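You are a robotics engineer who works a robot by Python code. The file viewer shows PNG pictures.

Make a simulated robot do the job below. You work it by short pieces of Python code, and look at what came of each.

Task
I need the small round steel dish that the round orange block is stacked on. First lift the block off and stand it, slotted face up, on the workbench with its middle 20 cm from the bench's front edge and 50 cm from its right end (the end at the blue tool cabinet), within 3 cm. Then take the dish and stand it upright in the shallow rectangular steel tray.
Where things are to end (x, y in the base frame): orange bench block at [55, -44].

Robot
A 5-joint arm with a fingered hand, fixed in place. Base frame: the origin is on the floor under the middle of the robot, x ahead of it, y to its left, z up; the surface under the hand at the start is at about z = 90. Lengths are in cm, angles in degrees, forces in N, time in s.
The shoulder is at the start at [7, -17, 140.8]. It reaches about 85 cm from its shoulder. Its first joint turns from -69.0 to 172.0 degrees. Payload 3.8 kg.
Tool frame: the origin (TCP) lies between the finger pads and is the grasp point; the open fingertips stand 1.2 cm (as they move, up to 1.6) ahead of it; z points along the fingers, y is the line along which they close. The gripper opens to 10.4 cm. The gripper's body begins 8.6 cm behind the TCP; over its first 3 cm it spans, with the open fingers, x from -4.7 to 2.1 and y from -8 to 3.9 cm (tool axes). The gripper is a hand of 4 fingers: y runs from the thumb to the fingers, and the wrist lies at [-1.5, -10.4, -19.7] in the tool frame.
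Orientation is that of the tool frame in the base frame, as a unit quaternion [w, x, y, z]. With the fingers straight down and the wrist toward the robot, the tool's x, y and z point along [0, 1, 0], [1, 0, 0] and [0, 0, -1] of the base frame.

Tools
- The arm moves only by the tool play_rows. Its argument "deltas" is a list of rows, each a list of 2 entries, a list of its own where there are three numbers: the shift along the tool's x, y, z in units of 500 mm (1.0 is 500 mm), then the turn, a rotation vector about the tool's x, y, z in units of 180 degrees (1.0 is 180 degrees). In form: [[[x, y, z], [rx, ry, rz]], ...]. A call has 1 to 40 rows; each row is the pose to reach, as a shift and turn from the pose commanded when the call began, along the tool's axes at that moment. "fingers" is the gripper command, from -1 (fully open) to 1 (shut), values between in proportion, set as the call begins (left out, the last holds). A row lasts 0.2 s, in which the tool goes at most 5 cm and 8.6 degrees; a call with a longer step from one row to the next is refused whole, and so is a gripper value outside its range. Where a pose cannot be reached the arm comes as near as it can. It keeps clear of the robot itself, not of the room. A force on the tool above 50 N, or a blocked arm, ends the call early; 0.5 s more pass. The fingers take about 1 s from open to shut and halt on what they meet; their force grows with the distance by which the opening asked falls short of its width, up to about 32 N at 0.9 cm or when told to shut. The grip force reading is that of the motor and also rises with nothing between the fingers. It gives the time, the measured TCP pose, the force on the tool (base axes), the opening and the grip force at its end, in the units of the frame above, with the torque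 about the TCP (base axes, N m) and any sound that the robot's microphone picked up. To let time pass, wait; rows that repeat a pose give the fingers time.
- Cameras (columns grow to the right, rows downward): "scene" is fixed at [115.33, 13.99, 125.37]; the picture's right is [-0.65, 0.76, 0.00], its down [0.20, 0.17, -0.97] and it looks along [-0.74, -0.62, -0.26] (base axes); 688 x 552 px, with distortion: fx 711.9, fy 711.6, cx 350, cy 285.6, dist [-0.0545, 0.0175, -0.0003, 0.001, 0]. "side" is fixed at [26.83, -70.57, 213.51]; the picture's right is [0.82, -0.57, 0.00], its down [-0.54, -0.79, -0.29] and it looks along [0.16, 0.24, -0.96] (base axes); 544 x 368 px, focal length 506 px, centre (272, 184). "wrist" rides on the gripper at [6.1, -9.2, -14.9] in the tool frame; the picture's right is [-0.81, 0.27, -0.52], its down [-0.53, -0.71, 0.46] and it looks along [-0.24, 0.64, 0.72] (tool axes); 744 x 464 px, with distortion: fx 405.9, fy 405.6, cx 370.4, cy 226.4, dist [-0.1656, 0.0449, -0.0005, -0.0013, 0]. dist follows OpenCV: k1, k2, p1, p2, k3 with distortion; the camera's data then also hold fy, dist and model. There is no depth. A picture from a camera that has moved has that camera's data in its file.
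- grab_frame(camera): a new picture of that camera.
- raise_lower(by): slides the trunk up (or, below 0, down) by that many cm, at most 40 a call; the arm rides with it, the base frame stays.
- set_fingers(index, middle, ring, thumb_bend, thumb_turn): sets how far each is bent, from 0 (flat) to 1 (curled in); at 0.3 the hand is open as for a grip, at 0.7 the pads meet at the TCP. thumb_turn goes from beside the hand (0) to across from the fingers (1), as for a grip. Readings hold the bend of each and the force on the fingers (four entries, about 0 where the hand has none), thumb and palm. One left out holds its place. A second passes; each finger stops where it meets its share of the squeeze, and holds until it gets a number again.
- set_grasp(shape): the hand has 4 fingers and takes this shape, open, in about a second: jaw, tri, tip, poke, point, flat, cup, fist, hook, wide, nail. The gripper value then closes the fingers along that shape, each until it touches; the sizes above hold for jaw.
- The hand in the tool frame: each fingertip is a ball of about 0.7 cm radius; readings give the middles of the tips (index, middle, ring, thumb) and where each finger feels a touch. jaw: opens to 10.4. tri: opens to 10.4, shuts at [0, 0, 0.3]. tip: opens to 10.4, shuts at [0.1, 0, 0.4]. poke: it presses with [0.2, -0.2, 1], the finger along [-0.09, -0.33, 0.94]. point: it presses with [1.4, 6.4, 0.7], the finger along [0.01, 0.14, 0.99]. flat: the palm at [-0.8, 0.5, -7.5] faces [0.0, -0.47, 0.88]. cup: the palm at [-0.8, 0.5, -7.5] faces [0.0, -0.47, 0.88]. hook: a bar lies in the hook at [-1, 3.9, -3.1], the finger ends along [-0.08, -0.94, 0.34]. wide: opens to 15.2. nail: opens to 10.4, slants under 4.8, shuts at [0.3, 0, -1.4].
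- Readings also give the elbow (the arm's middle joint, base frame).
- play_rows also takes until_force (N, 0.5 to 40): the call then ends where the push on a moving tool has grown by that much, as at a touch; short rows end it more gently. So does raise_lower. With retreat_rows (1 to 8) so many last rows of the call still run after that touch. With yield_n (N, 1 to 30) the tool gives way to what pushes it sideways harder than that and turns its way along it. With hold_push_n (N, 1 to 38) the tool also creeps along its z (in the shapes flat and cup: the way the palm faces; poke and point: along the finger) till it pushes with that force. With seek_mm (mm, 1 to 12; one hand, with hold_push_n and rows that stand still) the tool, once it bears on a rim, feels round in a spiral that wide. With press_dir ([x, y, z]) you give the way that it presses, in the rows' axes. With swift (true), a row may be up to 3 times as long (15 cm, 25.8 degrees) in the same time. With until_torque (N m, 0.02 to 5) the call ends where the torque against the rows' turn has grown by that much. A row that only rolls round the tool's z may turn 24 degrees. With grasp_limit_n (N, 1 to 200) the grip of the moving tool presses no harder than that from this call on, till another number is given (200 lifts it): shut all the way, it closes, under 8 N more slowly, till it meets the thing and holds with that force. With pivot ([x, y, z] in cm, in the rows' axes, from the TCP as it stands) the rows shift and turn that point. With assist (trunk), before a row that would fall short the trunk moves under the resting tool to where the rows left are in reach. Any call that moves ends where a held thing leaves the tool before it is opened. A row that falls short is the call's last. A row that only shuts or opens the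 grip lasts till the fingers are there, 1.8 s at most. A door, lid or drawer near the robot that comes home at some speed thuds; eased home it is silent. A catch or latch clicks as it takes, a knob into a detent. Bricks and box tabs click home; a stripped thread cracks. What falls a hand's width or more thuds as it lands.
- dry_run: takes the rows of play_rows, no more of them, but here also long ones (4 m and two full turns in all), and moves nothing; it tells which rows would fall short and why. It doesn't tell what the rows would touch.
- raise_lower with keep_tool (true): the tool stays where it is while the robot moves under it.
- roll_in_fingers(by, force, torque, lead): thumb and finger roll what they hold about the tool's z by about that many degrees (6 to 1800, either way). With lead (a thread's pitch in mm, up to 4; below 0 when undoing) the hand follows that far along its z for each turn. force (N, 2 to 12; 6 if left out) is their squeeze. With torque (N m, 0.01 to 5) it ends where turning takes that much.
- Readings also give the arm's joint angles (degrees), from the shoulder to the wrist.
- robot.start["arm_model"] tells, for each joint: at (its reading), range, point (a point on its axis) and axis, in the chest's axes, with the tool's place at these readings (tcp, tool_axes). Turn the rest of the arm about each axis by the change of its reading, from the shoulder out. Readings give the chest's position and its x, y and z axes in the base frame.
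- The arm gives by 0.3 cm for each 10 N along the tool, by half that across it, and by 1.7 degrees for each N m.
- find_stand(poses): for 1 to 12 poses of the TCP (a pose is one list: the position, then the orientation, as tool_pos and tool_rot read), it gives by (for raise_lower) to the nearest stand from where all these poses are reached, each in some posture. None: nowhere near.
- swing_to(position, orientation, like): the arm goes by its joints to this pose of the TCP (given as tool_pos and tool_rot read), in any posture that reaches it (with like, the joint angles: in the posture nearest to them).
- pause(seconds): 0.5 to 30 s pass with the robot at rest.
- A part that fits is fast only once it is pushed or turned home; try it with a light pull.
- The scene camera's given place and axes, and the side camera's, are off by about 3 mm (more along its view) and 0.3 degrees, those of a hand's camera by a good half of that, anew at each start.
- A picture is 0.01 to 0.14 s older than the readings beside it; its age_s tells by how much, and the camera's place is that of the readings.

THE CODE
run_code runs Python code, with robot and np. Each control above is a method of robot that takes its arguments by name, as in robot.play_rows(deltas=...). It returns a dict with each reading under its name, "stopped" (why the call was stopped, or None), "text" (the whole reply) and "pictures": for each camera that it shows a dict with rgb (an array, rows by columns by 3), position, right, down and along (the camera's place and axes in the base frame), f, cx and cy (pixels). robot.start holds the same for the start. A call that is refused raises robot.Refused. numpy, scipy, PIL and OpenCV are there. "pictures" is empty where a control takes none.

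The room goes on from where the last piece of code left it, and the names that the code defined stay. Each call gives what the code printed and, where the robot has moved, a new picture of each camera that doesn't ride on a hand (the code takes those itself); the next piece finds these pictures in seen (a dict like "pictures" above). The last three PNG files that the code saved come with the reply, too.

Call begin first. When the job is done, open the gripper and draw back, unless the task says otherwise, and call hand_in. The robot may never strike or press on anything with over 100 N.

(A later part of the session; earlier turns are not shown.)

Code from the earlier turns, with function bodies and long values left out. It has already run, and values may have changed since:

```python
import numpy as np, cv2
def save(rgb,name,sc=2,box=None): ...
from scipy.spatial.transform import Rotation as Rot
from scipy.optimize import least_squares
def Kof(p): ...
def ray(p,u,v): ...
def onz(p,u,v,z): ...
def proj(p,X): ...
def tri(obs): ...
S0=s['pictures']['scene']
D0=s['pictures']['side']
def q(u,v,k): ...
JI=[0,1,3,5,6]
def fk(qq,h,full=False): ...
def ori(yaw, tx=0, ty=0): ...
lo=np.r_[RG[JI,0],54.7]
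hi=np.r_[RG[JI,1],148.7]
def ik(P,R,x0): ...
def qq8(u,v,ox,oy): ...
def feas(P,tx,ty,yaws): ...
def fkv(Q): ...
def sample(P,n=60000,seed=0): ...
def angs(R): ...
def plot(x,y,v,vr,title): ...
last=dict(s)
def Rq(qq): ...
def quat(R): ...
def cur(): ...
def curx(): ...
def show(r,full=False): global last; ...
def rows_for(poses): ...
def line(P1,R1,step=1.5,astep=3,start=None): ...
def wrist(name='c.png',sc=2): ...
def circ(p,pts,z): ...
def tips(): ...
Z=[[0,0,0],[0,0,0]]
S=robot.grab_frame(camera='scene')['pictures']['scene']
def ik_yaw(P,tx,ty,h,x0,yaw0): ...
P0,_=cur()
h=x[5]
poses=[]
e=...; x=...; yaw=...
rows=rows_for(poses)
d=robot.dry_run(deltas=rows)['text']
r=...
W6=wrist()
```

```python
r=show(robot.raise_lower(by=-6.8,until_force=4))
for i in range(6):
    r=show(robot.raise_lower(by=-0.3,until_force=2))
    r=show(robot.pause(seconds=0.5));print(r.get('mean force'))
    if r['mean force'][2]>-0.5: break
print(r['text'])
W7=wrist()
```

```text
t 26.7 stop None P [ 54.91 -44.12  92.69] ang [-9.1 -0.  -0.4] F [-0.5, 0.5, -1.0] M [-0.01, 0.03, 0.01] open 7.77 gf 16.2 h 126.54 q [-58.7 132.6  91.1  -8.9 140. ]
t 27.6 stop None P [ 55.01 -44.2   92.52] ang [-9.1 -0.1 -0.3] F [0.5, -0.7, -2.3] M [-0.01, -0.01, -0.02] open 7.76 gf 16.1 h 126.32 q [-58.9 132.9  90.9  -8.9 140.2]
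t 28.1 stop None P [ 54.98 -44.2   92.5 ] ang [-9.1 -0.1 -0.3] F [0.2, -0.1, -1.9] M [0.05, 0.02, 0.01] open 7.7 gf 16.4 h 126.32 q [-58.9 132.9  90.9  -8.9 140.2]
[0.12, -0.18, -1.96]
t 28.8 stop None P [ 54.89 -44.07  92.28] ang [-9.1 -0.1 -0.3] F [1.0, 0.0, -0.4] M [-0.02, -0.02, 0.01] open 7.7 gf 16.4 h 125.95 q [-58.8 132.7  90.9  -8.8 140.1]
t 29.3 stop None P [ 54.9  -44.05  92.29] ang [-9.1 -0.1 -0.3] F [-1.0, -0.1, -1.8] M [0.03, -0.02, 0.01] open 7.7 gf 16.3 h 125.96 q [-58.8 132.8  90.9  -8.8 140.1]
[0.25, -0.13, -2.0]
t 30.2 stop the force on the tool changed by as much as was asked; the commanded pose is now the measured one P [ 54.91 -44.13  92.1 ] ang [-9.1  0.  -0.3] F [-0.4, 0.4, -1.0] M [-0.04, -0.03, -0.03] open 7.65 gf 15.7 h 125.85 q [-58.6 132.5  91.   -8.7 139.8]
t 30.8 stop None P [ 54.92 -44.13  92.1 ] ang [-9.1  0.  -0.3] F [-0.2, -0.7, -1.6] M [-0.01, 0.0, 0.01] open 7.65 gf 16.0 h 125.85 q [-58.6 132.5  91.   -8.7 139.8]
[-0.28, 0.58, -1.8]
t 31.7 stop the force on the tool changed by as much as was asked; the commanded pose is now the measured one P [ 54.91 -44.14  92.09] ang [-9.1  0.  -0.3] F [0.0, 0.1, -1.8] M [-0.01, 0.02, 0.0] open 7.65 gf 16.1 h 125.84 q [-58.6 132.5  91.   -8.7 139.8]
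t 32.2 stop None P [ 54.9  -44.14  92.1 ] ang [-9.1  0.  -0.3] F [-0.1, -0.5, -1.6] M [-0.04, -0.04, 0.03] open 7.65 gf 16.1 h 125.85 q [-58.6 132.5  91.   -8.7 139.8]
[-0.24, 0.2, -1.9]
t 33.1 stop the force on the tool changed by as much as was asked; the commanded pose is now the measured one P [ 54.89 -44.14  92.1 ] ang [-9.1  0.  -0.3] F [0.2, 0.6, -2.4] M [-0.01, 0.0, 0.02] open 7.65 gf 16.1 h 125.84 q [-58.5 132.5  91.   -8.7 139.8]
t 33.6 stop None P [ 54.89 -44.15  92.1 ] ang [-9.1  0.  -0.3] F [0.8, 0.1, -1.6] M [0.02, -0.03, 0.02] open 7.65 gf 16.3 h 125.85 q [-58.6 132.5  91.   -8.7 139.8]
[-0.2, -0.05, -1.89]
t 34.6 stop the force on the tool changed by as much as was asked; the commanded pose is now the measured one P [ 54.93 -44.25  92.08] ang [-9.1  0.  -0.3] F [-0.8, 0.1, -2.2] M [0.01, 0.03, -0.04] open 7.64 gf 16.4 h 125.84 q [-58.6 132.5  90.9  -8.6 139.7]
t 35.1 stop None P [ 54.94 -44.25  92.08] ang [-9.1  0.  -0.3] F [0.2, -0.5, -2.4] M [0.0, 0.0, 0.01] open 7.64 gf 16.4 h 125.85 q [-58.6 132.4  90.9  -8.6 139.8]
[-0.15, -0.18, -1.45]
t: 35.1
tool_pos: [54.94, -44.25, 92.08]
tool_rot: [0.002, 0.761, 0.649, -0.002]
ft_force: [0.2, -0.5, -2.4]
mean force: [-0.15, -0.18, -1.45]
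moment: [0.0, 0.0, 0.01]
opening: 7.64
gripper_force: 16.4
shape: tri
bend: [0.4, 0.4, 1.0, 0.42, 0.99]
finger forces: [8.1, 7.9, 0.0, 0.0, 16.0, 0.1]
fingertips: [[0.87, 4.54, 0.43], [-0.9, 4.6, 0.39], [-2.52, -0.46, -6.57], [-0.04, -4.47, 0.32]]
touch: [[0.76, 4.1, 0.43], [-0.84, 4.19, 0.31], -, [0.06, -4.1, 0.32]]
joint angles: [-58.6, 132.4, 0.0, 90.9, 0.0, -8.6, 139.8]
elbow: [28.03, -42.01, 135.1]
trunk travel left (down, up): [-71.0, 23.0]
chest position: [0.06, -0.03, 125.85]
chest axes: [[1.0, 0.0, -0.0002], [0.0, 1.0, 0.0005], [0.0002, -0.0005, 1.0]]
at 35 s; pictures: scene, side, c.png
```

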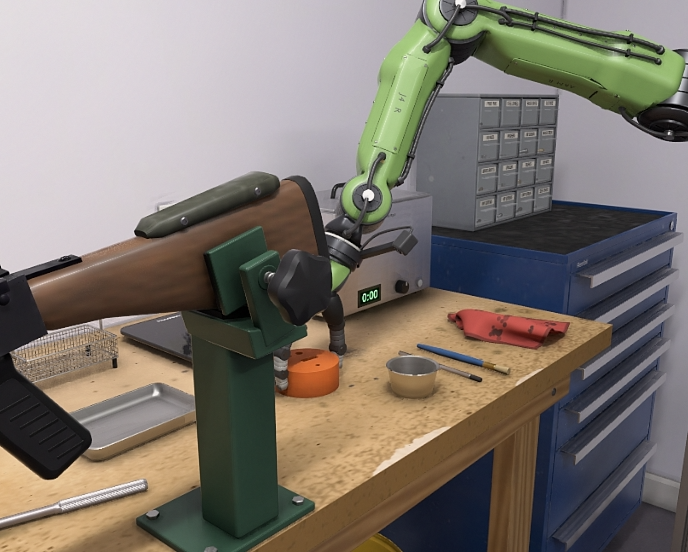

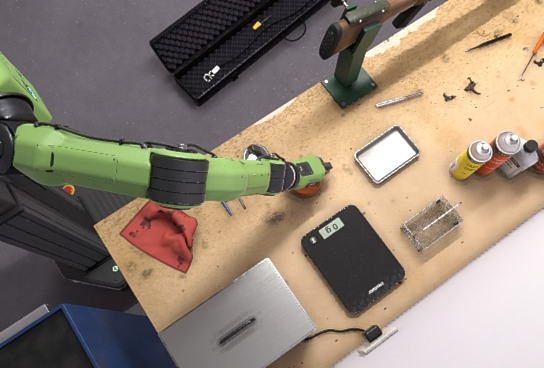

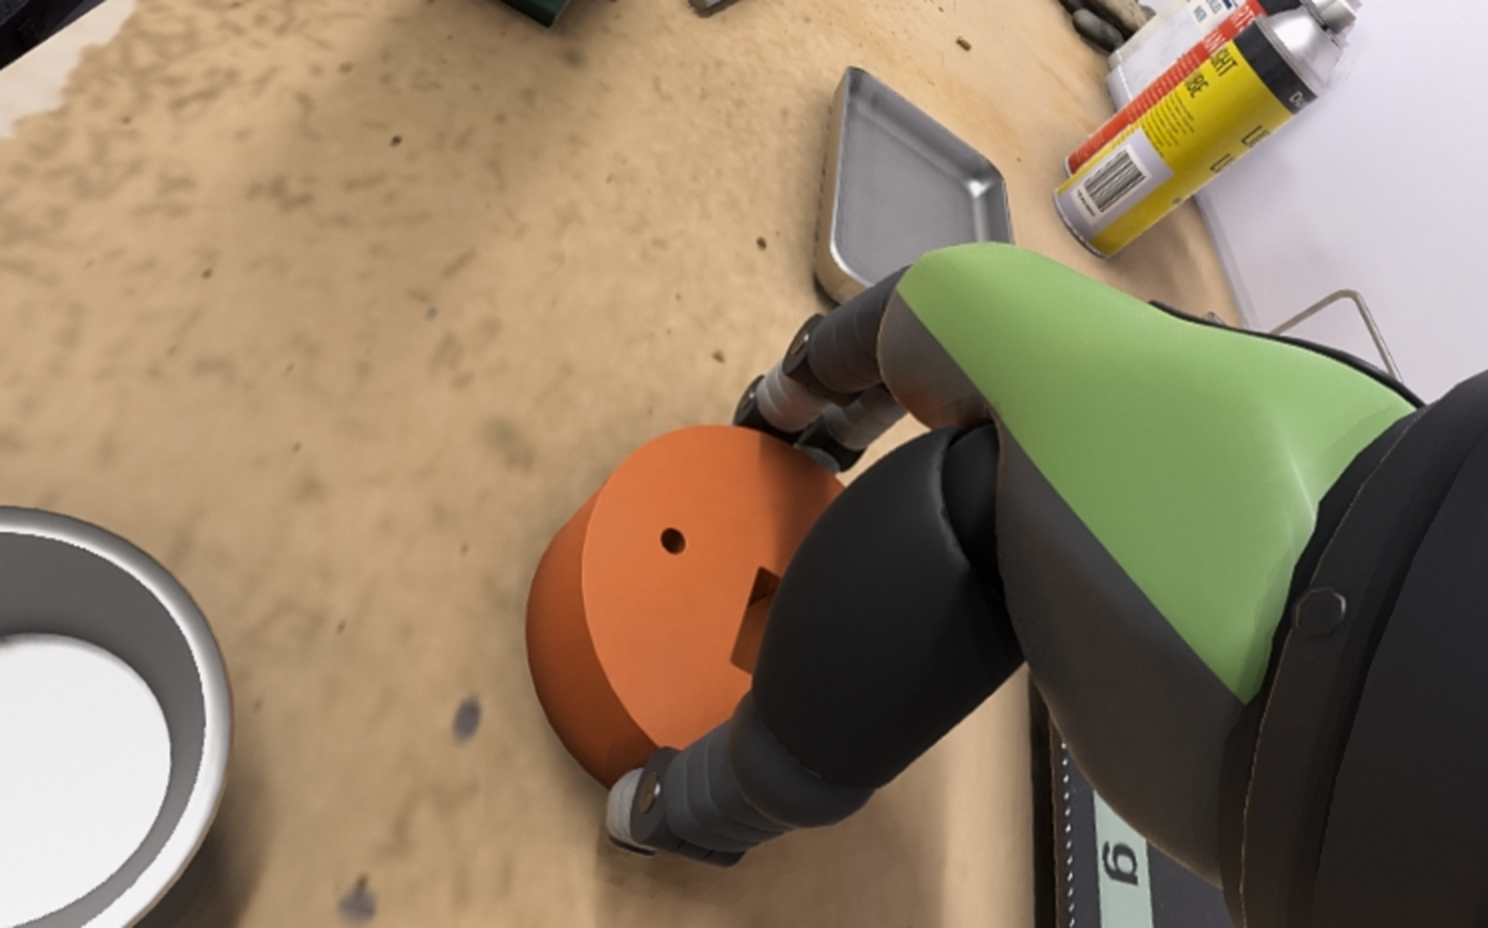

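```python
r=show(robot.play_rows(deltas=[Z]*5,fingers=-1));print(r['finger forces'],r['fingertips'])
r=show(robot.raise_lower(by=4,until_force=4))
r=show(robot.raise_lower(by=9))
W8=wrist()
S=robot.grab_frame(camera='scene')['pictures']['scene'];save(S['rgb'],'a.png',6,(260,310,460,420))
D=robot.grab_frame(camera='side')['pictures']['side'];save(D['rgb'],'b.png',6,(220,110,430,230))
```

```text
t 41.0 stop None P [ 54.92 -44.22  92.08] ang [-9.1 -0.  -0.4] F [-0.7, 1.3, 0.0] M [0.0, -0.02, -0.01] open 9.72 gf 0.0 h 125.85 q [-58.6 132.5  90.9  -8.7 139.8]
[0.0, 0.1, 0.0, 0.1, 0.0, 0.0] [[0.89, 5.77, 0.26], [-0.92, 5.89, 0.36], [-2.51, -0.68, -5.66], [0.03, -5.98, 0.1]]
t 44.7 stop None P [ 55.05 -44.23  96.  ] ang [-8.9  0.  -0.3] F [0.1, 1.0, 0.1] M [-0.04, -0.02, -0.02] open 9.72 gf 0.0 h 129.68 q [-58.5 132.4  90.9  -8.6 139.7]
t 46.6 stop None P [ 54.95 -44.16 104.96] ang [-9.2  0.  -0.3] F [0.2, 0.0, 1.1] M [0.0, 0.0, 0.04] open 9.72 gf 0.0 h 138.7 q [-58.7 132.5  90.8  -8.7 139.8]
at 50 s; pictures: scene, side, c.png, a.png, b.png
```

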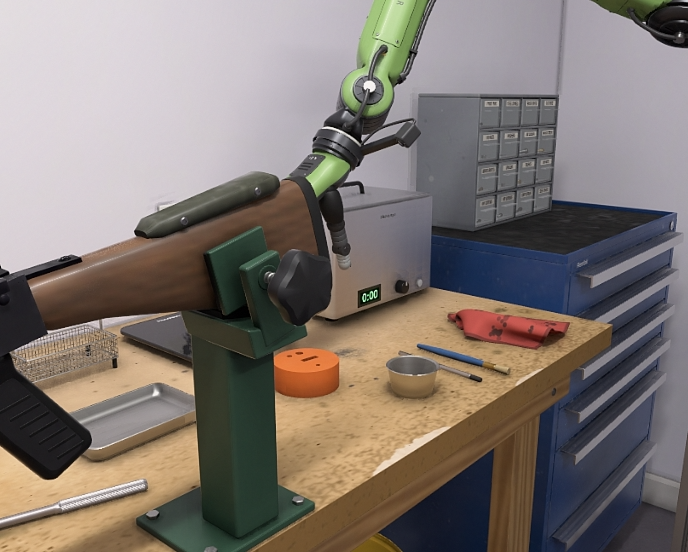

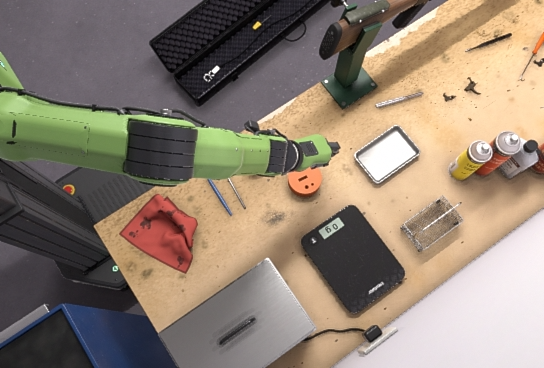

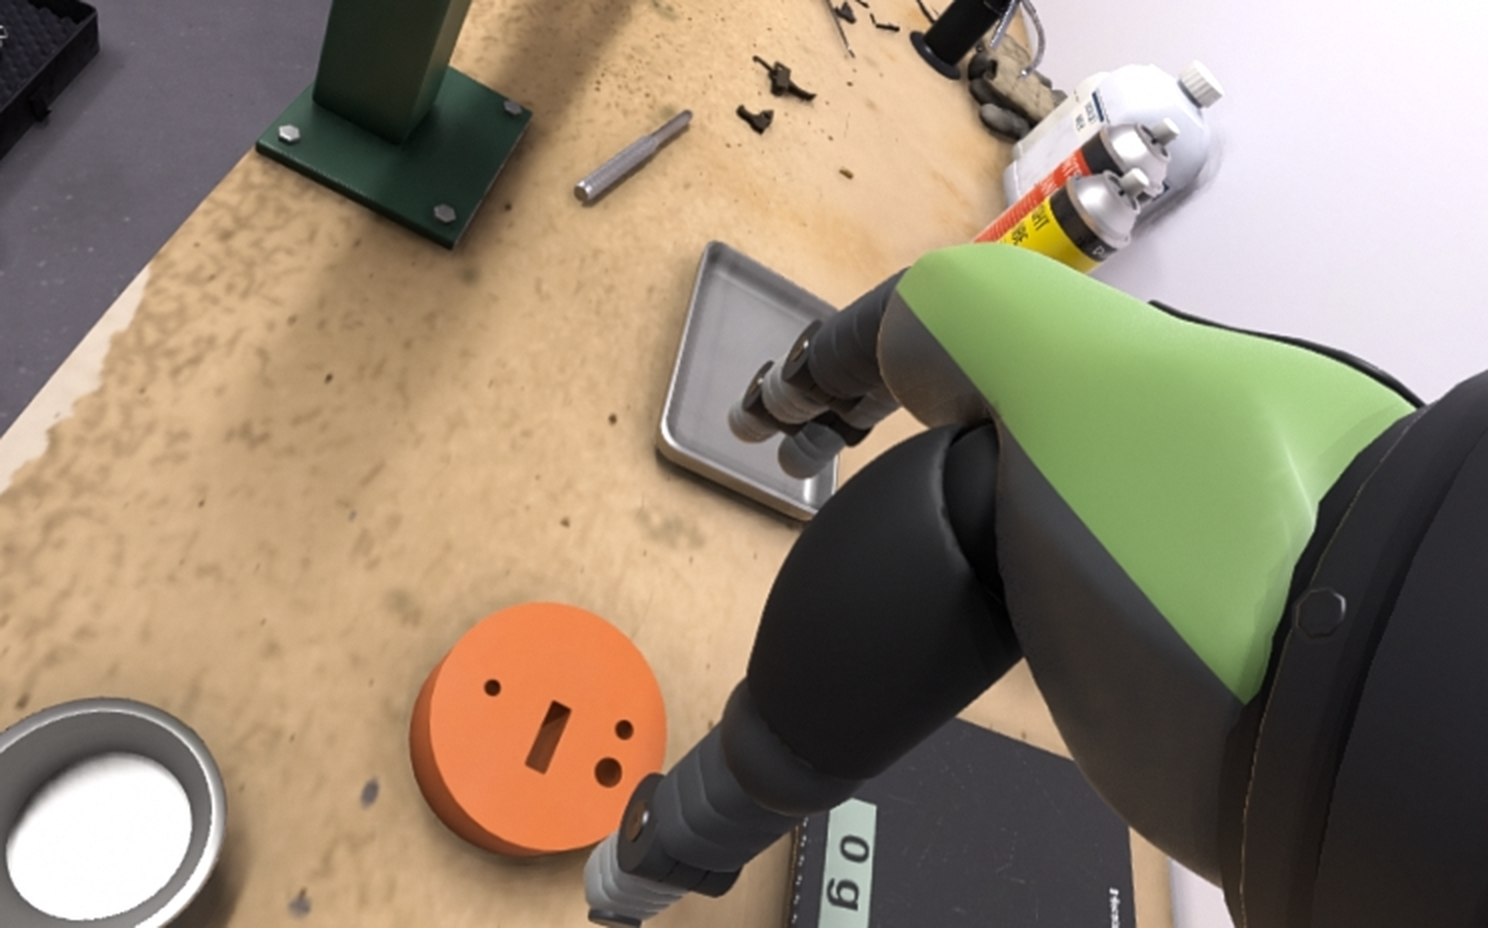

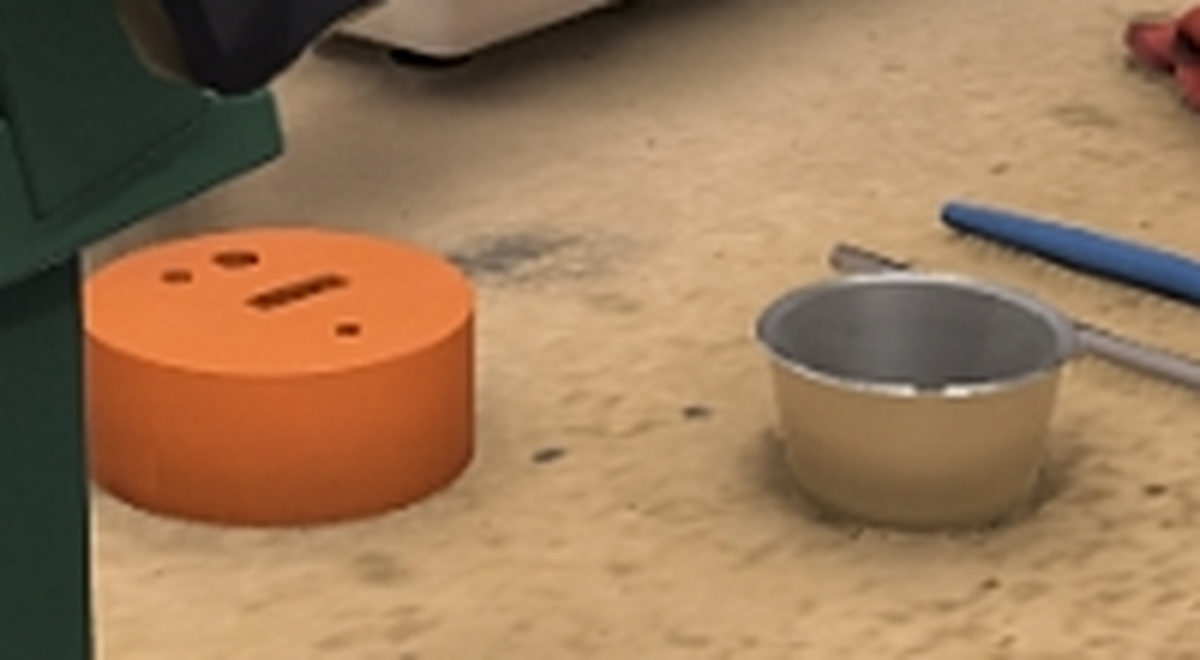

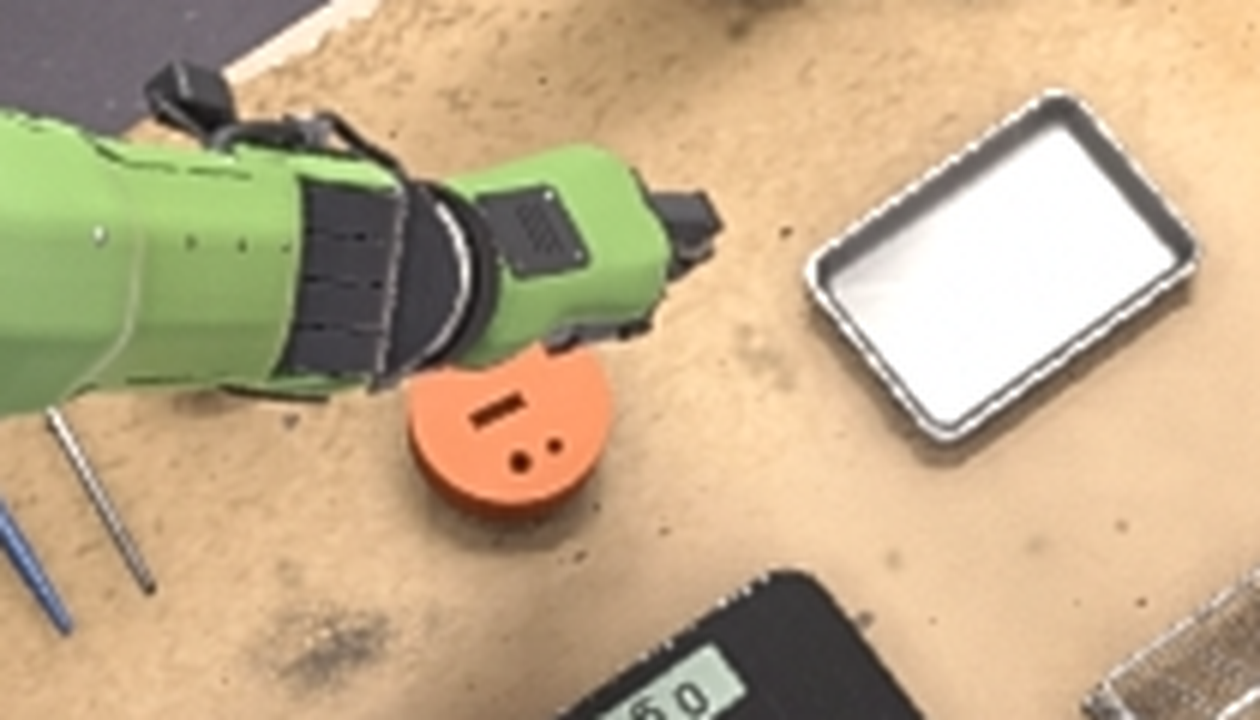

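```python
def qk(u,v,k,ox,oy): return ((u+.5)/k-.5+ox,(v+.5)/k-.5+oy)
print('block',circ(W8,[q(u,v,2) for u,v in [(545,602),(430,720),(666,728),(552,851),(465,634),(632,640),(466,812)]],93.5))
print('block side',circ(D,[qk(u,v,6,220,110) for u,v in [(408,405),(612,405),(510,504),(440,476),(584,472),(590,346)]],93.5))
print('dish W8',circ(W8,[q(u,v,2) for u,v in [(105,698),(227,810),(0,738),(190,730),(200,888),(165,926)]],93.55))
print('dish W6',circ(W6,[q(u,v,2) for u,v in [(80,648),(231,795),(0,660),(185,688),(205,878),(162,926)]],93.55))
print('dish S',circ(S,[qk(u,v,6,260,310) for u,v in [(755,330),(1080,340),(915,272),(920,398),(800,290),(1040,298),(800,374),(1040,380)]],93.55))
print('dish floor',circ(W8,[q(u,v,2) for u,v in [(120,753),(192,820),(85,919),(7,858),(165,885),(40,788)]],90.1))
# tray corners
print('near-left',tri([(W8,*q(661,436,2)),(W6,*q(719,368,2)),(W7,*q(829,250,2)),(D,*qk(808,270,6,220,110))]))
print('far-left',tri([(W8,*q(712,242,2)),(W6,*q(765,176,2)),(W7,*q(851,68,2)),(D,*qk(1055,92,6,220,110)),(S0,*q(185,900,2))]))
print('near-right',tri([(W8,*q(818,512,2)),(D,*qk(945,443,6,220,110)),(S0,*q(318,767,2))]))
print('far-right',tri([(W7,*q(1000,172,2)),(D,*qk(1199,256,6,220,110))]))
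print('butt top',tri([(S0,*q(592,354,2)),(D0,*q(1012,68,3))]))
print('butt bottom',onz(D0,*q(975,178,3),108),onz(D0,*q(975,178,3),112))
print('cleaner corner',tri([(S0,*q(668,428,2)),(D0,*q(803,775,3))]))
print('can',tri([(W8,*q(1136,181,2)),(W6,*q(1213,119,2)),(D0,*q(1458,441,3))]))
print('vise base', onz(D0,*q(1030,325,3),90.5))
```

```text
block (array([ 54.56, -44.12,   4.14]), array([-0.02, -0.01, -0.04,  0.02,  0.  ,  0.04, -0.  ]))
block side (array([ 54.94, -43.99,   4.24]), array([-0.02,  0.01,  0.04,  0.01, -0.05,  0.02]))
dish W8 (array([ 47.74, -32.77,   3.21]), array([ 0.03,  0.01, -0.02, -0.02, -0.02,  0.02]))
dish W6 (array([ 47.66, -32.86,   3.3 ]), array([-0.02,  0.02,  0.02, -0.01,  0.01, -0.02]))
dish S (array([ 48.06, -32.94,   3.4 ]), array([-0.08, -0.1 ,  0.15,  0.12, -0.05, -0.03, -0.01, -0.  ]))
dish floor (array([ 47.72, -32.74,   2.29]), array([ 0.01,  0.01, -0.01,  0.03, -0.  , -0.03]))
near-left (array([ 69.22, -45.92,  91.54]), [array([ 1.1, -2.9]), array([-0.5, -1.2]), array([-0.4,  2.7]), array([-0.5,  0.5])])
far-left (array([ 83.29, -45.96,  91.56]), [array([ 1.3, -1.6]), array([-1.4, -2.4]), array([-0.2, -0.2]), array([1.5, 1.5]), array([4.9, 1.4])])
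near-right (array([ 69.3 , -55.2 ,  91.55]), [array([ 4.2, -1.9]), array([-0.8,  0.1]), array([1.2, 2.3])])
far-right (array([ 83.29, -55.05,  91.88]), [array([-0.7, -1.8]), array([-0. ,  0.7])])
butt top (array([ 75.12, -25.39, 119.27]), [array([ 2.4, -0. ]), array([0.9, 0.1])])
butt bottom [ 72.4 -26.2 108. ] [ 70.67 -27.88 112.  ]
cleaner corner (array([ 34.87, -57.28, 108.08]), [array([ 0.5, -0.1]), array([0.3, 0.1])])
can (array([ 89.2 , -64.6 , 106.88]), [array([ 0.2, -1.3]), array([-1.3, -2.9]), array([-0.2,  2.1])])
vise base [ 75.28 -33.47  90.5 ]
at 50 s; pictures: none, as the robot has not moved
```

```python
from scipy.optimize import minimize
def best_tilt(P,x0,wx,wy,j3min=15,bnd=None):
    def ev(x):
        p,R,pts,_=fkv(x[None]);return p[0],R[0],pts[0]
    def cost(x):
        p,R,_=ev(x);y,tx,ty=angs(R);return (tx/wx)**2+(ty/wy)**2
    b=[(lo[i]+2,hi[i]-2) for i in range(5)];b[2]=(j3min,140)
    if bnd:
        for k,v in bnd.items(): b[k]=v
    o=minimize(cost,np.array(x0,float),method='SLSQP',bounds=b,constraints=[{'type':'eq','fun':lambda x:ev(x)[0][:2]-np.array(P[:2])}],options={'maxiter':200})
    p,R,pts=ev(o.x);h=P[2]-p[2]
    return o.success,o.x,np.round(angs(R),1),round(h,1),pts[2]+[0,0,h],pts[3]+[0,0,h]
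for P in [(74,-50,92.3),(75.5,-50.4,92.3)]:
  print(P)
  for wx,wy in [(8,20),(4,30),(20,8)]:
    for x0 in ([-60,115,20,10,140],[-60,115,20,10,100],[-60,115,20,10,170],[80,27,20,-60,30],[80,27,20,-60,-30]):
        print(' ',wx,wy,*best_tilt(P,x0,wx,wy))
```

```text
(74, -50, 92.3)
  8 20 True [-51.73 145.    56.95   5.11 170.  ] [-29.4  24.6  13.2] 98.5 [ 30.7  -36.39 113.37] [ 55.95 -46.68 105.09]
  8 20 True [-51.73 145.    56.95   5.11 170.  ] [-29.4  24.6  13.2] 98.5 [ 30.7  -36.39 113.37] [ 55.95 -46.68 105.09]
  8 20 True [-51.73 145.    56.95   5.11 170.  ] [-29.4  24.6  13.2] 98.5 [ 30.7  -36.39 113.37] [ 55.95 -46.68 105.09]
  8 20 True [ 81.63  27.39  15.   -56.76  16.13] [-39.8   3.5   6.7] 111.7 [ 37.28 -32.55 110.25] [ 62.65 -45.5  111.04]
  8 20 True [ 81.79  27.4   15.   -56.88  15.91] [-39.6   3.5   6.6] 111.5 [ 37.28 -32.55 110.18] [ 62.65 -45.5  111.04]
  4 30 True [-51.6  145.    56.83   5.36 170.  ] [-29.4  24.6  13.3] 98.3 [ 30.66 -36.39 113.25] [ 55.94 -46.71 105.09]
  4 30 True [-51.6  145.    56.83   5.36 170.  ] [-29.4  24.6  13.3] 98.3 [ 30.66 -36.39 113.25] [ 55.94 -46.71 105.09]
  4 30 True [-51.6  145.    56.83   5.36 170.  ] [-29.4  24.6  13.3] 98.3 [ 30.66 -36.39 113.25] [ 55.94 -46.71 105.09]
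  4 30 True [ 81.48  27.8   15.   -58.04  28.34] [-49.8   0.4  13.9] 111.8 [ 37.16 -32.76 110.27] [ 62.44 -45.9  111.01]
  4 30 True [ 82.77  25.4   15.   -55.76 -28.54] [ -2.7   0.8 -21.8] 110.7 [ 37.82 -31.49 109.79] [ 63.6  -43.57 111.03]
  20 8 True [-49.51 145.    62.24  -3.36 159.07] [-21.2  30.8   3. ] 97.6 [ 30.1  -36.39 113.4 ] [ 55.35 -45.46 103.79]
  20 8 True [-49.51 145.    62.24  -3.36 159.07] [-21.2  30.8   3. ] 97.6 [ 30.1  -36.39 113.4 ] [ 55.35 -45.46 103.79]
  20 8 True [-49.51 145.    62.24  -3.36 159.07] [-21.2  30.8   3. ] 97.6 [ 30.1  -36.39 113.4 ] [ 55.35 -45.46 103.79]
  20 8 True [ 82.06  26.99  15.   -56.2    5.54] [-30.9   4.9   0.1] 111.3 [ 37.39 -32.34 110.1 ] [ 62.85 -45.11 111.07]
  20 8 True [ 82.05  26.99  15.   -56.19   5.55] [-30.9   4.9   0.1] 111.3 [ 37.39 -32.34 110.1 ] [ 62.85 -45.11 111.07]
(75.5, -50.4, 92.3)
  8 20 False [-46.34 145.    65.86 -15.6  170.  ] [-36.4  40.1  17.8] 92.3 [ 29.19 -36.39 109.35] [ 54.69 -44.59  99.61]
  8 20 False [-46.41 145.    65.74 -15.6  170.  ] [-36.4  40.1  17.8] 92.3 [ 29.21 -36.39 109.32] [ 54.71 -44.62  99.59]
  8 20 False [-46.3  145.    65.93 -15.6  170.  ] [-36.3  40.   17.8] 92.3 [ 29.18 -36.39 109.37] [ 54.68 -44.57  99.61]
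  8 20 True [ 81.6   27.64  15.   -53.38  28.95] [-49.9   4.7  16.1] 110.6 [ 37.21 -32.68 109.13] [ 62.53 -45.74 109.92]
  8 20 True [ 81.59  27.64  15.   -53.38  28.96] [-49.9   4.7  16.1] 110.6 [ 37.21 -32.68 109.13] [ 62.53 -45.74 109.92]
  4 30 False [-46.38 145.    65.8  -15.57 170.  ] [-36.4  40.1  17.8] 92.3 [ 29.2  -36.39 109.35] [ 54.7  -44.6   99.61]
  4 30 False [-46.25 145.    65.99 -15.57 170.  ] [-36.3  40.   17.8] 92.3 [ 29.17 -36.39 109.39] [ 54.67 -44.55  99.63]
  4 30 False [-46.3  145.    65.91 -15.57 170.  ] [-36.3  40.   17.8] 92.3 [ 29.18 -36.39 109.37] [ 54.68 -44.57  99.62]
  4 30 True [ 81.37  27.91  15.   -54.7   39.97] [-58.6   0.5  22.4] 110.7 [ 37.13 -32.82 109.19] [ 62.39 -46.   109.88]
  4 30 True [ 83.1   24.71  15.   -51.61 -40.1 ] [  6.5   0.7 -30.7] 109.3 [ 38.   -31.12 108.53] [ 63.92 -42.89 109.9 ]
  20 8 False [-46.34 145.    65.86 -15.6  170.  ] [-36.4  40.1  17.8] 92.3 [ 29.19 -36.39 109.35] [ 54.69 -44.59  99.6 ]
  20 8 False [-46.41 145.    65.75 -15.6  170.  ] [-36.4  40.1  17.8] 92.3 [ 29.21 -36.39 109.32] [ 54.71 -44.62  99.59]
  20 8 False [-46.29 145.    65.93 -15.6  170.  ] [-36.3  40.   17.8] 92.3 [ 29.18 -36.39 109.37] [ 54.68 -44.57  99.61]
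  20 8 True [ 82.11  26.79  15.   -51.39   5.11] [-30.1   9.7   0.2] 110.2 [ 37.45 -32.23 109.  ] [ 62.95 -44.92 109.99]
  20 8 True [ 82.11  26.79  15.   -51.39   5.11] [-30.1   9.7   0.2] 110.2 [ 37.45 -32.23 109.  ] [ 62.95 -44.92 109.99]
at 50 s; pictures: none, as the robot has not moved
```

```python
def ik_j0(P,tx,ty,j0,x0):
    # unknown: j1,j3,j5,j6,h,yaw
    def f(x):
        p,r=fk(np.r_[j0,x[:4]],x[4]);return np.r_[p-P,Rot.from_matrix(r@ori(x[5],tx,ty).T).as_rotvec()*30]
    o=least_squares(f,x0,bounds=(np.r_[lo[1:],-180],np.r_[hi[1:],180]),max_nfev=80)
    return o.x,np.linalg.norm(o.fun)
for tx,ty in [(7,5)]:
  for P in [(47.85,-32.8,92.2),(60,-37,92.2),(68,-44,92.2),(74.3,-50,92.3)]:
    print(P,tx,ty)
    x=np.array([25,60,-80,10,111,-30.])
    for j0 in range(95,-1,-8):
        x1,e=ik_j0(np.array(P),tx,ty,j0,x)
        if e<0.05:
            x=x1;pts=fk(np.r_[j0,x[:4]],x[4],True)[2];print('  ',j0,x,pts[2],pts[3])
```

```text
(47.85, -32.8, 92.2) 7 5
   15 [  29.04  129.92 -111.18   49.37  118.63  -46.95] [ 17.57 -33.41  90.74] [ 36.8  -25.68 110.3 ]
   7 [ 28.85 126.5  -99.19  50.5  123.86 -43.66] [ 13.59 -33.32  94.72] [ 36.41 -26.33 110.3 ]
(60, -37, 92.2) 7 5
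   47 [  26.    102.3  -110.99   32.51  106.28  -44.13] [ 31.36 -31.81  87.66] [ 48.62 -30.43 110.3 ]
   39 [  25.96  102.63 -104.27   36.32  112.02  -44.58] [ 28.54 -31.79  90.18] [ 48.67 -30.35 110.3 ]
   31 [ 25.54 100.83 -94.94  39.12 118.52 -43.67] [ 25.34 -31.57  93.81] [ 48.56 -30.53 110.3 ]
   23 [ 24.35  94.99 -80.73  40.1  126.87 -40.68] [ 21.84 -30.93  99.57] [ 48.24 -31.13 110.3 ]
(68, -44, 92.2) 7 5
   95 [ 25.28  46.38 -96.71   4.08  84.54 -28.74] [ 37.34 -31.42  90.18] [ 55.28 -40.69 110.3 ]
   87 [ 25.79  55.25 -98.33   9.01  88.23 -32.84] [ 37.7 -31.7  89.6] [ 55.55 -39.79 110.3 ]
   79 [ 26.33  62.39 -98.48  14.1   92.57 -36.64] [ 37.46 -31.98  89.69] [ 55.86 -38.97 110.3 ]
   71 [ 26.77  67.84 -97.17  19.27  97.49 -40.  ] [ 36.65 -32.22  90.44] [ 56.17 -38.27 110.3 ]
   63 [ 27.03  71.52 -94.18  24.34 103.02 -42.69] [ 35.31 -32.36  91.95] [ 56.45 -37.72 110.3 ]
   55 [ 26.99  73.09 -89.04  29.05 109.36 -44.46] [ 33.5  -32.34  94.45] [ 56.65 -37.37 110.3 ]
   47 [ 26.44  71.53 -80.43  32.94 117.07 -44.82] [ 31.28 -32.05  98.52] [ 56.7 -37.3 110.3]
   39 [ 24.2   58.71 -59.41  34.3  130.44 -41.71] [ 28.81 -30.85 108.25] [ 56.35 -37.92 110.3 ]
(74.3, -50, 92.3) 7 5
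   95 [ 27.91   6.15 -56.38   3.78 102.53 -31.15] [ 36.65 -32.82 108.11] [ 61.73 -46.16 110.4 ]
   87 [ 27.57  20.88 -64.     9.13 102.95 -34.7 ] [ 37.23 -32.64 104.35] [ 61.99 -45.39 110.4 ]
   79 [ 27.38  27.75 -63.95  14.36 107.33 -37.87] [ 37.18 -32.54 104.5 ] [ 62.27 -44.72 110.4 ]
   71 [ 26.64  24.01 -53.31  19.21 117.   -39.83] [ 36.68 -32.15 109.94] [ 62.45 -44.31 110.4 ]
at 50 s; pictures: none, as the robot has not moved
```

```python
def solve_all(Pxy,tx,ty,n=1500,seed=1,Q0=None):
    g=ori(0,tx,ty).T@np.array([0,0,1.])  # up in tool axes
    rg=np.random.default_rng(seed);Q=rg.uniform(lo[:5],hi[:5],(n,5)) if Q0 is None else Q0.copy()
    for it in range(40):
        p,R,pts,axs=fkv(Q);u=R@g
        e=np.c_[p[:,:2]-Pxy,30*(u-[0,0,1])]
        Jp=np.cross(axs,p[:,None]-pts);Ju=30*np.cross(axs,u[:,None])
        J=np.concatenate([Jp[:,:,:2],Ju],2).transpose(0,2,1)
        dq=-np.einsum('nji,nj->ni',J,np.linalg.solve(J@J.transpose(0,2,1)+0.3*np.eye(5),e[...,None])[...,0])
        dq=np.degrees(dq);dq*=np.minimum(1,25/np.abs(dq).max(1,keepdims=True).clip(1e-9))
        Q=np.clip(Q+dq,lo[:5],hi[:5])
    p,R,pts,axs=fkv(Q);e=np.linalg.norm(np.c_[p[:,:2]-Pxy,30*(R@g-[0,0,1])],axis=1)
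    m=e<0.03
    return Q[m],p[m],R[m],pts[m]
def listing(P,tx,ty):
    Q,p,R,pts=solve_all(np.array(P[:2]),tx,ty)
    yaw=angs(R)[0];h=P[2]-p[:,2]
    keep=[]
    for i in np.argsort(Q[:,1]):
        if abs(yaw[i])<100 and all(np.abs(Q[i]-Q[k]).max()>11 for k in keep): keep.append(i)
    print(P,tx,ty)
    for i in keep: print('  ',np.round(Q[i]),'yaw %.0f h %.1f'%(yaw[i],h[i]),'elb',np.round(pts[i,2]+[0,0,h[i]],0))
for P in [(47.85,-32.8,92.2),(58,-38,92.2),(66,-44,92.2),(71,-47.5,92.2),(74.3,-50,92.3)]: listing(P,7,5)
```

```text
(47.85, -32.8, 92.2) 7 5
   [26. 13.  2. 14. 24.] yaw -23 h 164.4 elb [ 24. -24. 136.]
   [19. 13. 17.  6. 25.] yaw -23 h 164.5 elb [ 21. -25. 134.]
   [14. 13. 29. -1. 26.] yaw -23 h 163.7 elb [ 18. -25. 132.]
   [ 9. 14. 40. -7. 27.] yaw -23 h 162.3 elb [ 15. -25. 130.]
   [  5.  15.  52. -15.  29.] yaw -23 h 160.1 elb [ 13. -26. 128.]
   [  1.  16.  63. -23.  31.] yaw -23 h 157.1 elb [ 11. -26. 125.]
   [ 146.   18.   13. -115.  -14.] yaw -0 h 57.7 elb [ 23. -27.  86.]
   [ -2.  18.  75. -32.  33.] yaw -24 h 153.3 elb [  9. -27. 121.]
   [ -5.  20.  87. -41.  36.] yaw -26 h 149.1 elb [  7. -29. 117.]
   [ -6.  23.  98. -52.  40.] yaw -28 h 143.8 elb [  7. -30. 112.]
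   [ -6.  25. 107. -64.  44.] yaw -32 h 138.8 elb [  7. -31. 108.]
   [ -3.  27. 115. -75.  47.] yaw -35 h 134.0 elb [  8. -32. 104.]
   [  1.  28. 121. -86.  50.] yaw -39 h 129.3 elb [ 10. -33.  99.]
   [  6.  29. 126. -97.  50.] yaw -43 h 124.7 elb [ 13. -33.  95.]
   [  13.   29.  129. -109.   50.] yaw -46 h 119.8 elb [ 17. -33.  92.]
   [-40. 115. 113.  -4. 105.] yaw 19 h 121.7 elb [ 18. -48. 131.]
   [-39. 115. 109.   7.  98.] yaw 29 h 120.6 elb [ 19. -48. 130.]
   [-42. 116. 117. -16. 112.] yaw 10 h 122.2 elb [ 19. -48. 131.]
   [-38. 117. 104.  19.  94.] yaw 39 h 118.8 elb [ 19. -47. 129.]
   [-44. 119. 121. -27. 122.] yaw -0 h 122.5 elb [ 21. -47. 132.]
   [-37. 120. 100.  31.  90.] yaw 48 h 116.1 elb [ 20. -46. 128.]
   [-34. 123.  96.  42.  88.] yaw 57 h 112.6 elb [ 20. -45. 126.]
   [-47. 124. 124. -36. 133.] yaw -9 h 123.0 elb [ 23. -45. 134.]
   [-30. 127.  92.  53.  88.] yaw 64 h 107.5 elb [ 20. -44. 124.]
   [-52. 130. 124. -43. 145.] yaw -16 h 124.3 elb [ 26. -43. 135.]
   [-21. 132.  87.  65.  96.] yaw 64 h 97.6 elb [ 18. -42. 118.]
   [-14. 135.  84.  68. 107.] yaw 57 h 90.3 elb [ 16. -41. 113.]
   [ -9. 139.  80.  69. 118.] yaw 49 h 83.9 elb [ 14. -39. 109.]
   [ -6. 144.  74.  71. 129.] yaw 39 h 77.7 elb [ 13. -37. 105.]
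(58, -38, 92.2) 7 5
   [37. 16.  5. -1. 26.] yaw -29 h 156.4 elb [ 29. -26. 132.]
   [32. 16. 16. -7. 27.] yaw -29 h 156.5 elb [ 27. -27. 130.]
   [ 27.  17.  28. -14.  29.] yaw -30 h 155.6 elb [ 24. -27. 128.]
   [ 23.  18.  39. -21.  31.] yaw -30 h 153.9 elb [ 22. -27. 125.]
   [ 19.  19.  51. -30.  33.] yaw -31 h 151.4 elb [ 20. -28. 122.]
   [ 16.  20.  63. -39.  35.] yaw -32 h 147.8 elb [ 19. -29. 118.]
   [ 126.   21.   28. -109.  -11.] yaw -10 h 66.5 elb [ 31. -29.  87.]
   [ 119.   21.   40. -114.   -7.] yaw -14 h 67.9 elb [ 33. -29.  86.]
   [ 133.   21.   14. -102.  -14.] yaw -7 h 66.1 elb [ 28. -29.  90.]
   [ 14.  22.  74. -49.  38.] yaw -35 h 143.3 elb [ 18. -29. 113.]
   [138.  22.   2. -96. -16.] yaw -4 h 66.7 elb [ 26. -30.  92.]
   [ 14.  24.  84. -61.  41.] yaw -37 h 138.1 elb [ 18. -30. 109.]
   [ 16.  25.  93. -72.  43.] yaw -41 h 132.4 elb [ 19. -31. 104.]
   [ 20.  27.  99. -83.  44.] yaw -44 h 126.7 elb [ 20. -32.  99.]
   [ 26.  28. 103. -94.  44.] yaw -47 h 120.5 elb [ 23. -33.  95.]
   [  36.   28.  106. -106.   41.] yaw -48 h 113.0 elb [ 27. -33.  90.]
   [-37. 131.  93.  12. 127.] yaw 11 h 110.4 elb [ 23. -43. 127.]
   [-33. 132.  89.  24. 124.] yaw 18 h 106.4 elb [ 22. -42. 124.]
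   [-41. 132.  97.   1. 133.] yaw 3 h 113.8 elb [ 24. -42. 129.]
   [-29. 134.  83.  35. 123.] yaw 23 h 101.1 elb [ 21. -41. 120.]
   [-46. 134. 100. -10. 142.] yaw -6 h 117.3 elb [ 26. -41. 132.]
   [-25. 138.  76.  46. 127.] yaw 25 h 93.8 elb [ 20. -40. 115.]
   [-54. 139. 100. -20. 153.] yaw -15 h 121.3 elb [ 29. -39. 134.]
   [-22. 144.  65.  57. 136.] yaw 21 h 84.1 elb [ 20. -37. 108.]
(66, -44, 92.2) 7 5
   [ 48.  21.  10. -18.  27.] yaw -36 h 145.4 elb [ 33. -29. 127.]
   [ 43.  21.  21. -24.  29.] yaw -37 h 145.0 elb [ 31. -29. 124.]
   [ 39.  22.  32. -32.  31.] yaw -38 h 143.5 elb [ 29. -29. 121.]
   [ 36.  22.  44. -40.  33.] yaw -39 h 140.8 elb [ 28. -30. 117.]
   [ 34.  24.  56. -52.  36.] yaw -41 h 136.3 elb [ 27. -31. 112.]
   [112.  25.  26. -93.  -6.] yaw -20 h 77.5 elb [ 34. -31.  92.]
   [ 35.  25.  65. -63.  37.] yaw -43 h 130.8 elb [ 27. -31. 107.]
   [105.  25.  38. -98.  -2.] yaw -24 h 79.1 elb [ 36. -31.  90.]
   [118.  25.  15. -88. -10.] yaw -16 h 77.1 elb [ 33. -31.  94.]
   [  97.   26.   49. -101.    3.] yaw -28 h 82.0 elb [ 37. -32.  89.]
   [124.  26.   2. -81. -14.] yaw -13 h 78.0 elb [ 31. -32.  98.]
   [ 38.  27.  73. -74.  38.] yaw -46 h 124.4 elb [ 28. -32. 102.]
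   [  87.   27.   61. -103.    9.] yaw -34 h 86.9 elb [ 37. -32.  88.]
   [  75.   28.   70. -103.   17.] yaw -39 h 93.0 elb [ 37. -33.  88.]
   [ 44.  28.  78. -85.  36.] yaw -47 h 116.7 elb [ 30. -33.  97.]
   [  64.   28.   76. -100.   24.] yaw -44 h 100.0 elb [ 35. -33.  90.]
   [-47. 141.  71.  18. 149.] yaw -7 h 106.4 elb [ 28. -38. 122.]
   [-42. 142.  65.  29. 147.] yaw -2 h 100.4 elb [ 27. -38. 118.]
   [-53. 142.  74.   7. 155.] yaw -13 h 112.5 elb [ 30. -38. 126.]
   [-40. 144.  57.  41. 147.] yaw 0 h 94.1 elb [ 27. -37. 113.]
(71, -47.5, 92.2) 7 5
   [ 59.  24.  12. -30.  24.] yaw -39 h 134.4 elb [ 35. -31. 121.]
   [ 55.  24.  23. -37.  27.] yaw -40 h 133.5 elb [ 34. -31. 118.]
   [ 52.  25.  34. -46.  29.] yaw -41 h 131.0 elb [ 33. -31. 114.]
   [ 51.  26.  45. -57.  30.] yaw -43 h 126.0 elb [ 33. -32. 109.]
   [ 54.  27.  53. -68.  29.] yaw -44 h 119.1 elb [ 33. -32. 104.]
   [ 99.  27.  26. -81.   1.] yaw -28 h 88.6 elb [ 36. -32.  97.]
   [106.  27.  14. -75.  -4.] yaw -24 h 87.7 elb [ 35. -32.  99.]
   [ 90.  27.  38. -85.   7.] yaw -33 h 91.6 elb [ 37. -32.  95.]
   [ 79.  27.  49. -85.  14.] yaw -38 h 97.3 elb [ 37. -33.  95.]
   [ 63.  28.  56. -79.  25.] yaw -43 h 109.2 elb [ 35. -33.  98.]
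   [112.  28.   3. -69.  -7.] yaw -21 h 88.7 elb [ 34. -33. 103.]
   [-59. 147.  50.  25. 163.] yaw -17 h 106.2 elb [ 33. -35. 118.]
(74.3, -50, 92.3) 7 5
   [ 73.  26.  14. -45.  18.] yaw -39 h 119.9 elb [ 37. -32. 114.]
   [ 80.  27.   3. -40.  14.] yaw -37 h 118.9 elb [ 37. -32. 116.]
   [ 71.  27.  25. -55.  19.] yaw -40 h 116.3 elb [ 37. -32. 109.]
   [ 82.  27.  25. -65.  12.] yaw -37 h 105.1 elb [ 37. -33. 104.]
   [ 92.  28.  14. -61.   6.] yaw -33 h 101.8 elb [ 37. -33. 106.]
   [ 96.  28.   2. -53.   3.] yaw -31 h 103.7 elb [ 37. -33. 110.]
at 50 s; pictures: none, as the robot has not moved
```

```python
TX,TY=7.5,5
def ik_h(P,h,x0,tx=None,ty=None):
    tx=TX if tx is None else tx;ty=TY if ty is None else ty
    y0=angs(fk(x0[:5],h)[1])[0]
    x,e=ik_yaw(np.array(P,float),tx,ty,h,np.array(x0,float),y0);return x,e
for hz in (44,46,48):
    x,e=ik_h((47.85,-32.8,92.2),92.2+hz,[-6,25,107,-64,44]);print(hz,x,e,fk(x[:5],92.2+hz,True)[2][2])
xg,e=ik_h((47.85,-32.8,92.2),138.2,[-6,25,107,-64,44])
qa=curx()[:5];qb=xg[:5]
for u in np.linspace(0,1,11):
    qq=qa+(qb-qa)*u;p,R,pts=fk(qq,148.0,True);print(np.round(qq),'tcp',p,'elb',pts[2],'wr',pts[3],'cam',p+R@[6.1,-9.2,-14.9],np.round(angs(R)))
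print('drawer cab',tri([(S0,*q(1135,512,2)),(D0,*q(188,913,3))]))
print(onz(D0,*q(480,1000,3),108),onz(D0,*q(948,988,3),108))
```

```text
44 [ -4.94  26.2  111.78 -68.56  45.75 -32.89] 2.3090318451903257e-10 [  7.35 -31.92 105.61]
46 [ -5.7   25.36 108.5  -63.95  44.34 -31.38] 3.110126945574069e-14 [  6.92 -31.47 107.39]
48 [ -6.17  24.45 105.   -59.43  42.84 -30.  ] 3.205542192083949e-14 [  6.65 -30.98 109.17]
[-59. 132.  91.  -9. 140.] tcp [ 54.93 -44.17 114.32] elb [ 28.17 -41.95 157.4 ] wr [ 44.4  -43.84 134.05] cam [ 46.82 -36.57 129.17] [-9.  0. -0.]
[-53. 122.  93. -14. 130.] tcp [ 53.4  -49.06 115.58] elb [ 23.15 -45.78 156.3 ] wr [ 40.83 -47.22 133.99] cam [ 44.2  -40.33 129.11] [-12.   7.  -2.]
[-48. 111.  94. -20. 121.] tcp [ 51.26 -52.86 115.81] elb [ 18.09 -48.6  153.97] wr [ 37.34 -49.36 132.96] cam [ 41.57 -42.94 128.12] [-16.  12.  -3.]
[-43. 100.  96. -25. 111.] tcp [ 48.91 -55.38 115.01] elb [ 13.35 -50.32 150.49] wr [ 34.25 -50.25 131.11] cam [ 39.24 -44.34 126.35] [-20.  16.  -4.]
[-38.  90.  98. -31. 102.] tcp [ 46.68 -56.48 113.3 ] elb [  9.25 -50.87 146.05] wr [ 31.85 -49.93 128.71] cam [ 37.44 -44.5  124.03] [-24.  19.  -4.]
[-32.  79. 100. -36.  92.] tcp [ 44.92 -56.07 110.93] elb [  6.06 -50.24 140.93] wr [ 30.31 -48.45 126.07] cam [ 36.34 -43.44 121.46] [-28.  20.  -4.]
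[-27.  68. 101. -42.  83.] tcp [ 43.86 -54.11 108.21] elb [  3.97 -48.45 135.44] wr [ 29.72 -45.94 123.5 ] cam [ 36.   -41.2  118.96] [-31.  19.  -3.]
[-22.  58. 103. -47.  73.] tcp [ 43.66 -50.66 105.55] elb [  3.06 -45.56 129.97] wr [ 30.06 -42.55 121.35] cam [ 36.43 -37.87 116.86] [-34.  17.  -2.]
[-16.  47. 105. -53.  63.] tcp [ 44.34 -45.82 103.36] elb [  3.34 -41.68 124.87] wr [ 31.22 -38.43 119.9 ] cam [ 37.52 -33.58 115.5 ] [-35.  14.  -0.]
[-11.  36. 107. -58.  54.] tcp [ 45.81 -39.79 102.06] elb [  4.69 -36.92 120.51] wr [ 33.   -33.79 119.39] cam [ 39.08 -28.52 115.16] [-34.  11.   2.]
[ -6.  25. 109. -64.  44.] tcp [ 47.85 -32.8  102.  ] elb [  6.92 -31.47 117.19] wr [ 35.16 -28.83 119.99] cam [ 40.84 -22.93 116.04] [-31.   7.   5.]
drawer cab (array([ -8.18, -38.15,  96.97]), [array([-0.6,  0.2]), array([-0.4, -0.3])])
[  8.59 -57.4  108.  ] [ 34.78 -74.48 108.  ]
at 50 s; pictures: none, as the robot has not moved
```

```python
r=show(robot.raise_lower(by=9.3))
def swing_q(qq):
    h=last['chest position'][2];p,R=fk(qq,h)
    like=np.zeros(7);like[JI]=qq
    print('aim',np.round(qq),p)
    return show(robot.swing_to(position=p.tolist(),orientation=quat(R),like=like.tolist()))
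for u in (0.25,0.5):
    r=swing_q(qa+(qb-qa)*u);print(r['elbow'])
    if r['stopped']: break
```

```text
t 53.2 stop None P [ 54.9  -44.25 114.31] ang [-8.9  0.1 -0.2] F [1.4, 0.9, 0.7] M [0.01, 0.01, -0.03] open 9.72 gf 0.1 h 147.87 q [-58.4 132.3  91.   -8.7 139.6]
aim [-45. 106.  95. -23. 116.] [ 50.09 -54.29 115.4 ]
t 55.1 stop None P [ 50.07 -54.32 115.48] ang [-17.9  14.2  -3.4] F [0.4, 0.3, -0.1] M [-0.03, 0.0, 0.01] open 9.72 gf 0.0 h 147.9 q [-45.3 105.5  95.3 -22.6 115.7]
[15.51, -49.6, 152.22]
aim [-32.  79. 100. -36.  92.] [ 44.92 -56.07 110.83]
t 57.2 stop None P [ 44.87 -56.07 110.8 ] ang [-28.   19.7  -3.9] F [0.2, -0.5, 0.0] M [0.04, 0.0, 0.02] open 9.72 gf 0.0 h 148.2 q [-31.4  77.7  99.4 -36.1  90.6]
[5.89, -50.21, 140.52]
at 58 s; pictures: scene, side
```

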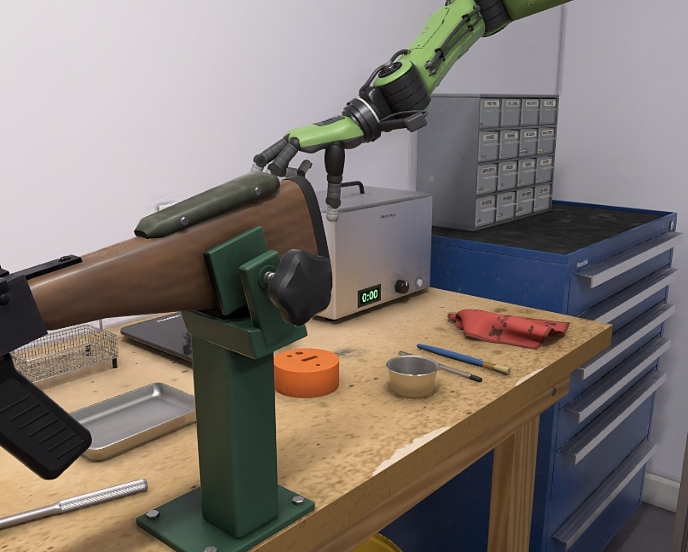

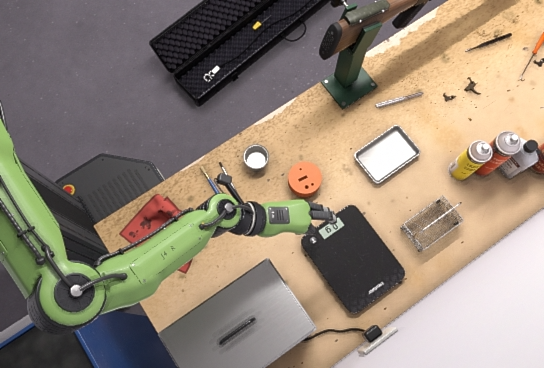

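```python
D1=seen['side'];save(D1['rgb'],'b.png',10,(230,135,330,205))
for u in (0.75,1.0):
    r=swing_q(qa+(qb-qa)*u);print(r['elbow'])
    if r['stopped']: break
W9=wrist()
```

```text
aim [-19.  52. 104. -50.  68.] [ 43.89 -48.4  104.57]
t 61.2 stop None P [ 43.88 -48.46 104.58] ang [-34.5  15.8  -1.2] F [-1.1, -0.4, -0.6] M [0.0, 0.0, -0.02] open 9.72 gf 0.0 h 148.2 q [-18.9  52.1 104.1 -50.3  68.1]
[3.1, -44.05, 127.37]
aim [ -6.  25. 109. -64.  44.] [ 47.85 -32.8  102.2 ]
t 63.1 stop None P [ 47.99 -32.83 102.34] ang [-31.4   7.5   5. ] F [-0.6, 0.8, 0.7] M [0.04, 0.0, -0.02] open 9.72 gf 0.1 h 148.2 q [ -5.6  25.4 108.6 -64.1  44.4]
[6.81, -31.37, 117.32]
at 64 s; pictures: scene, side, b.png, c.png
```

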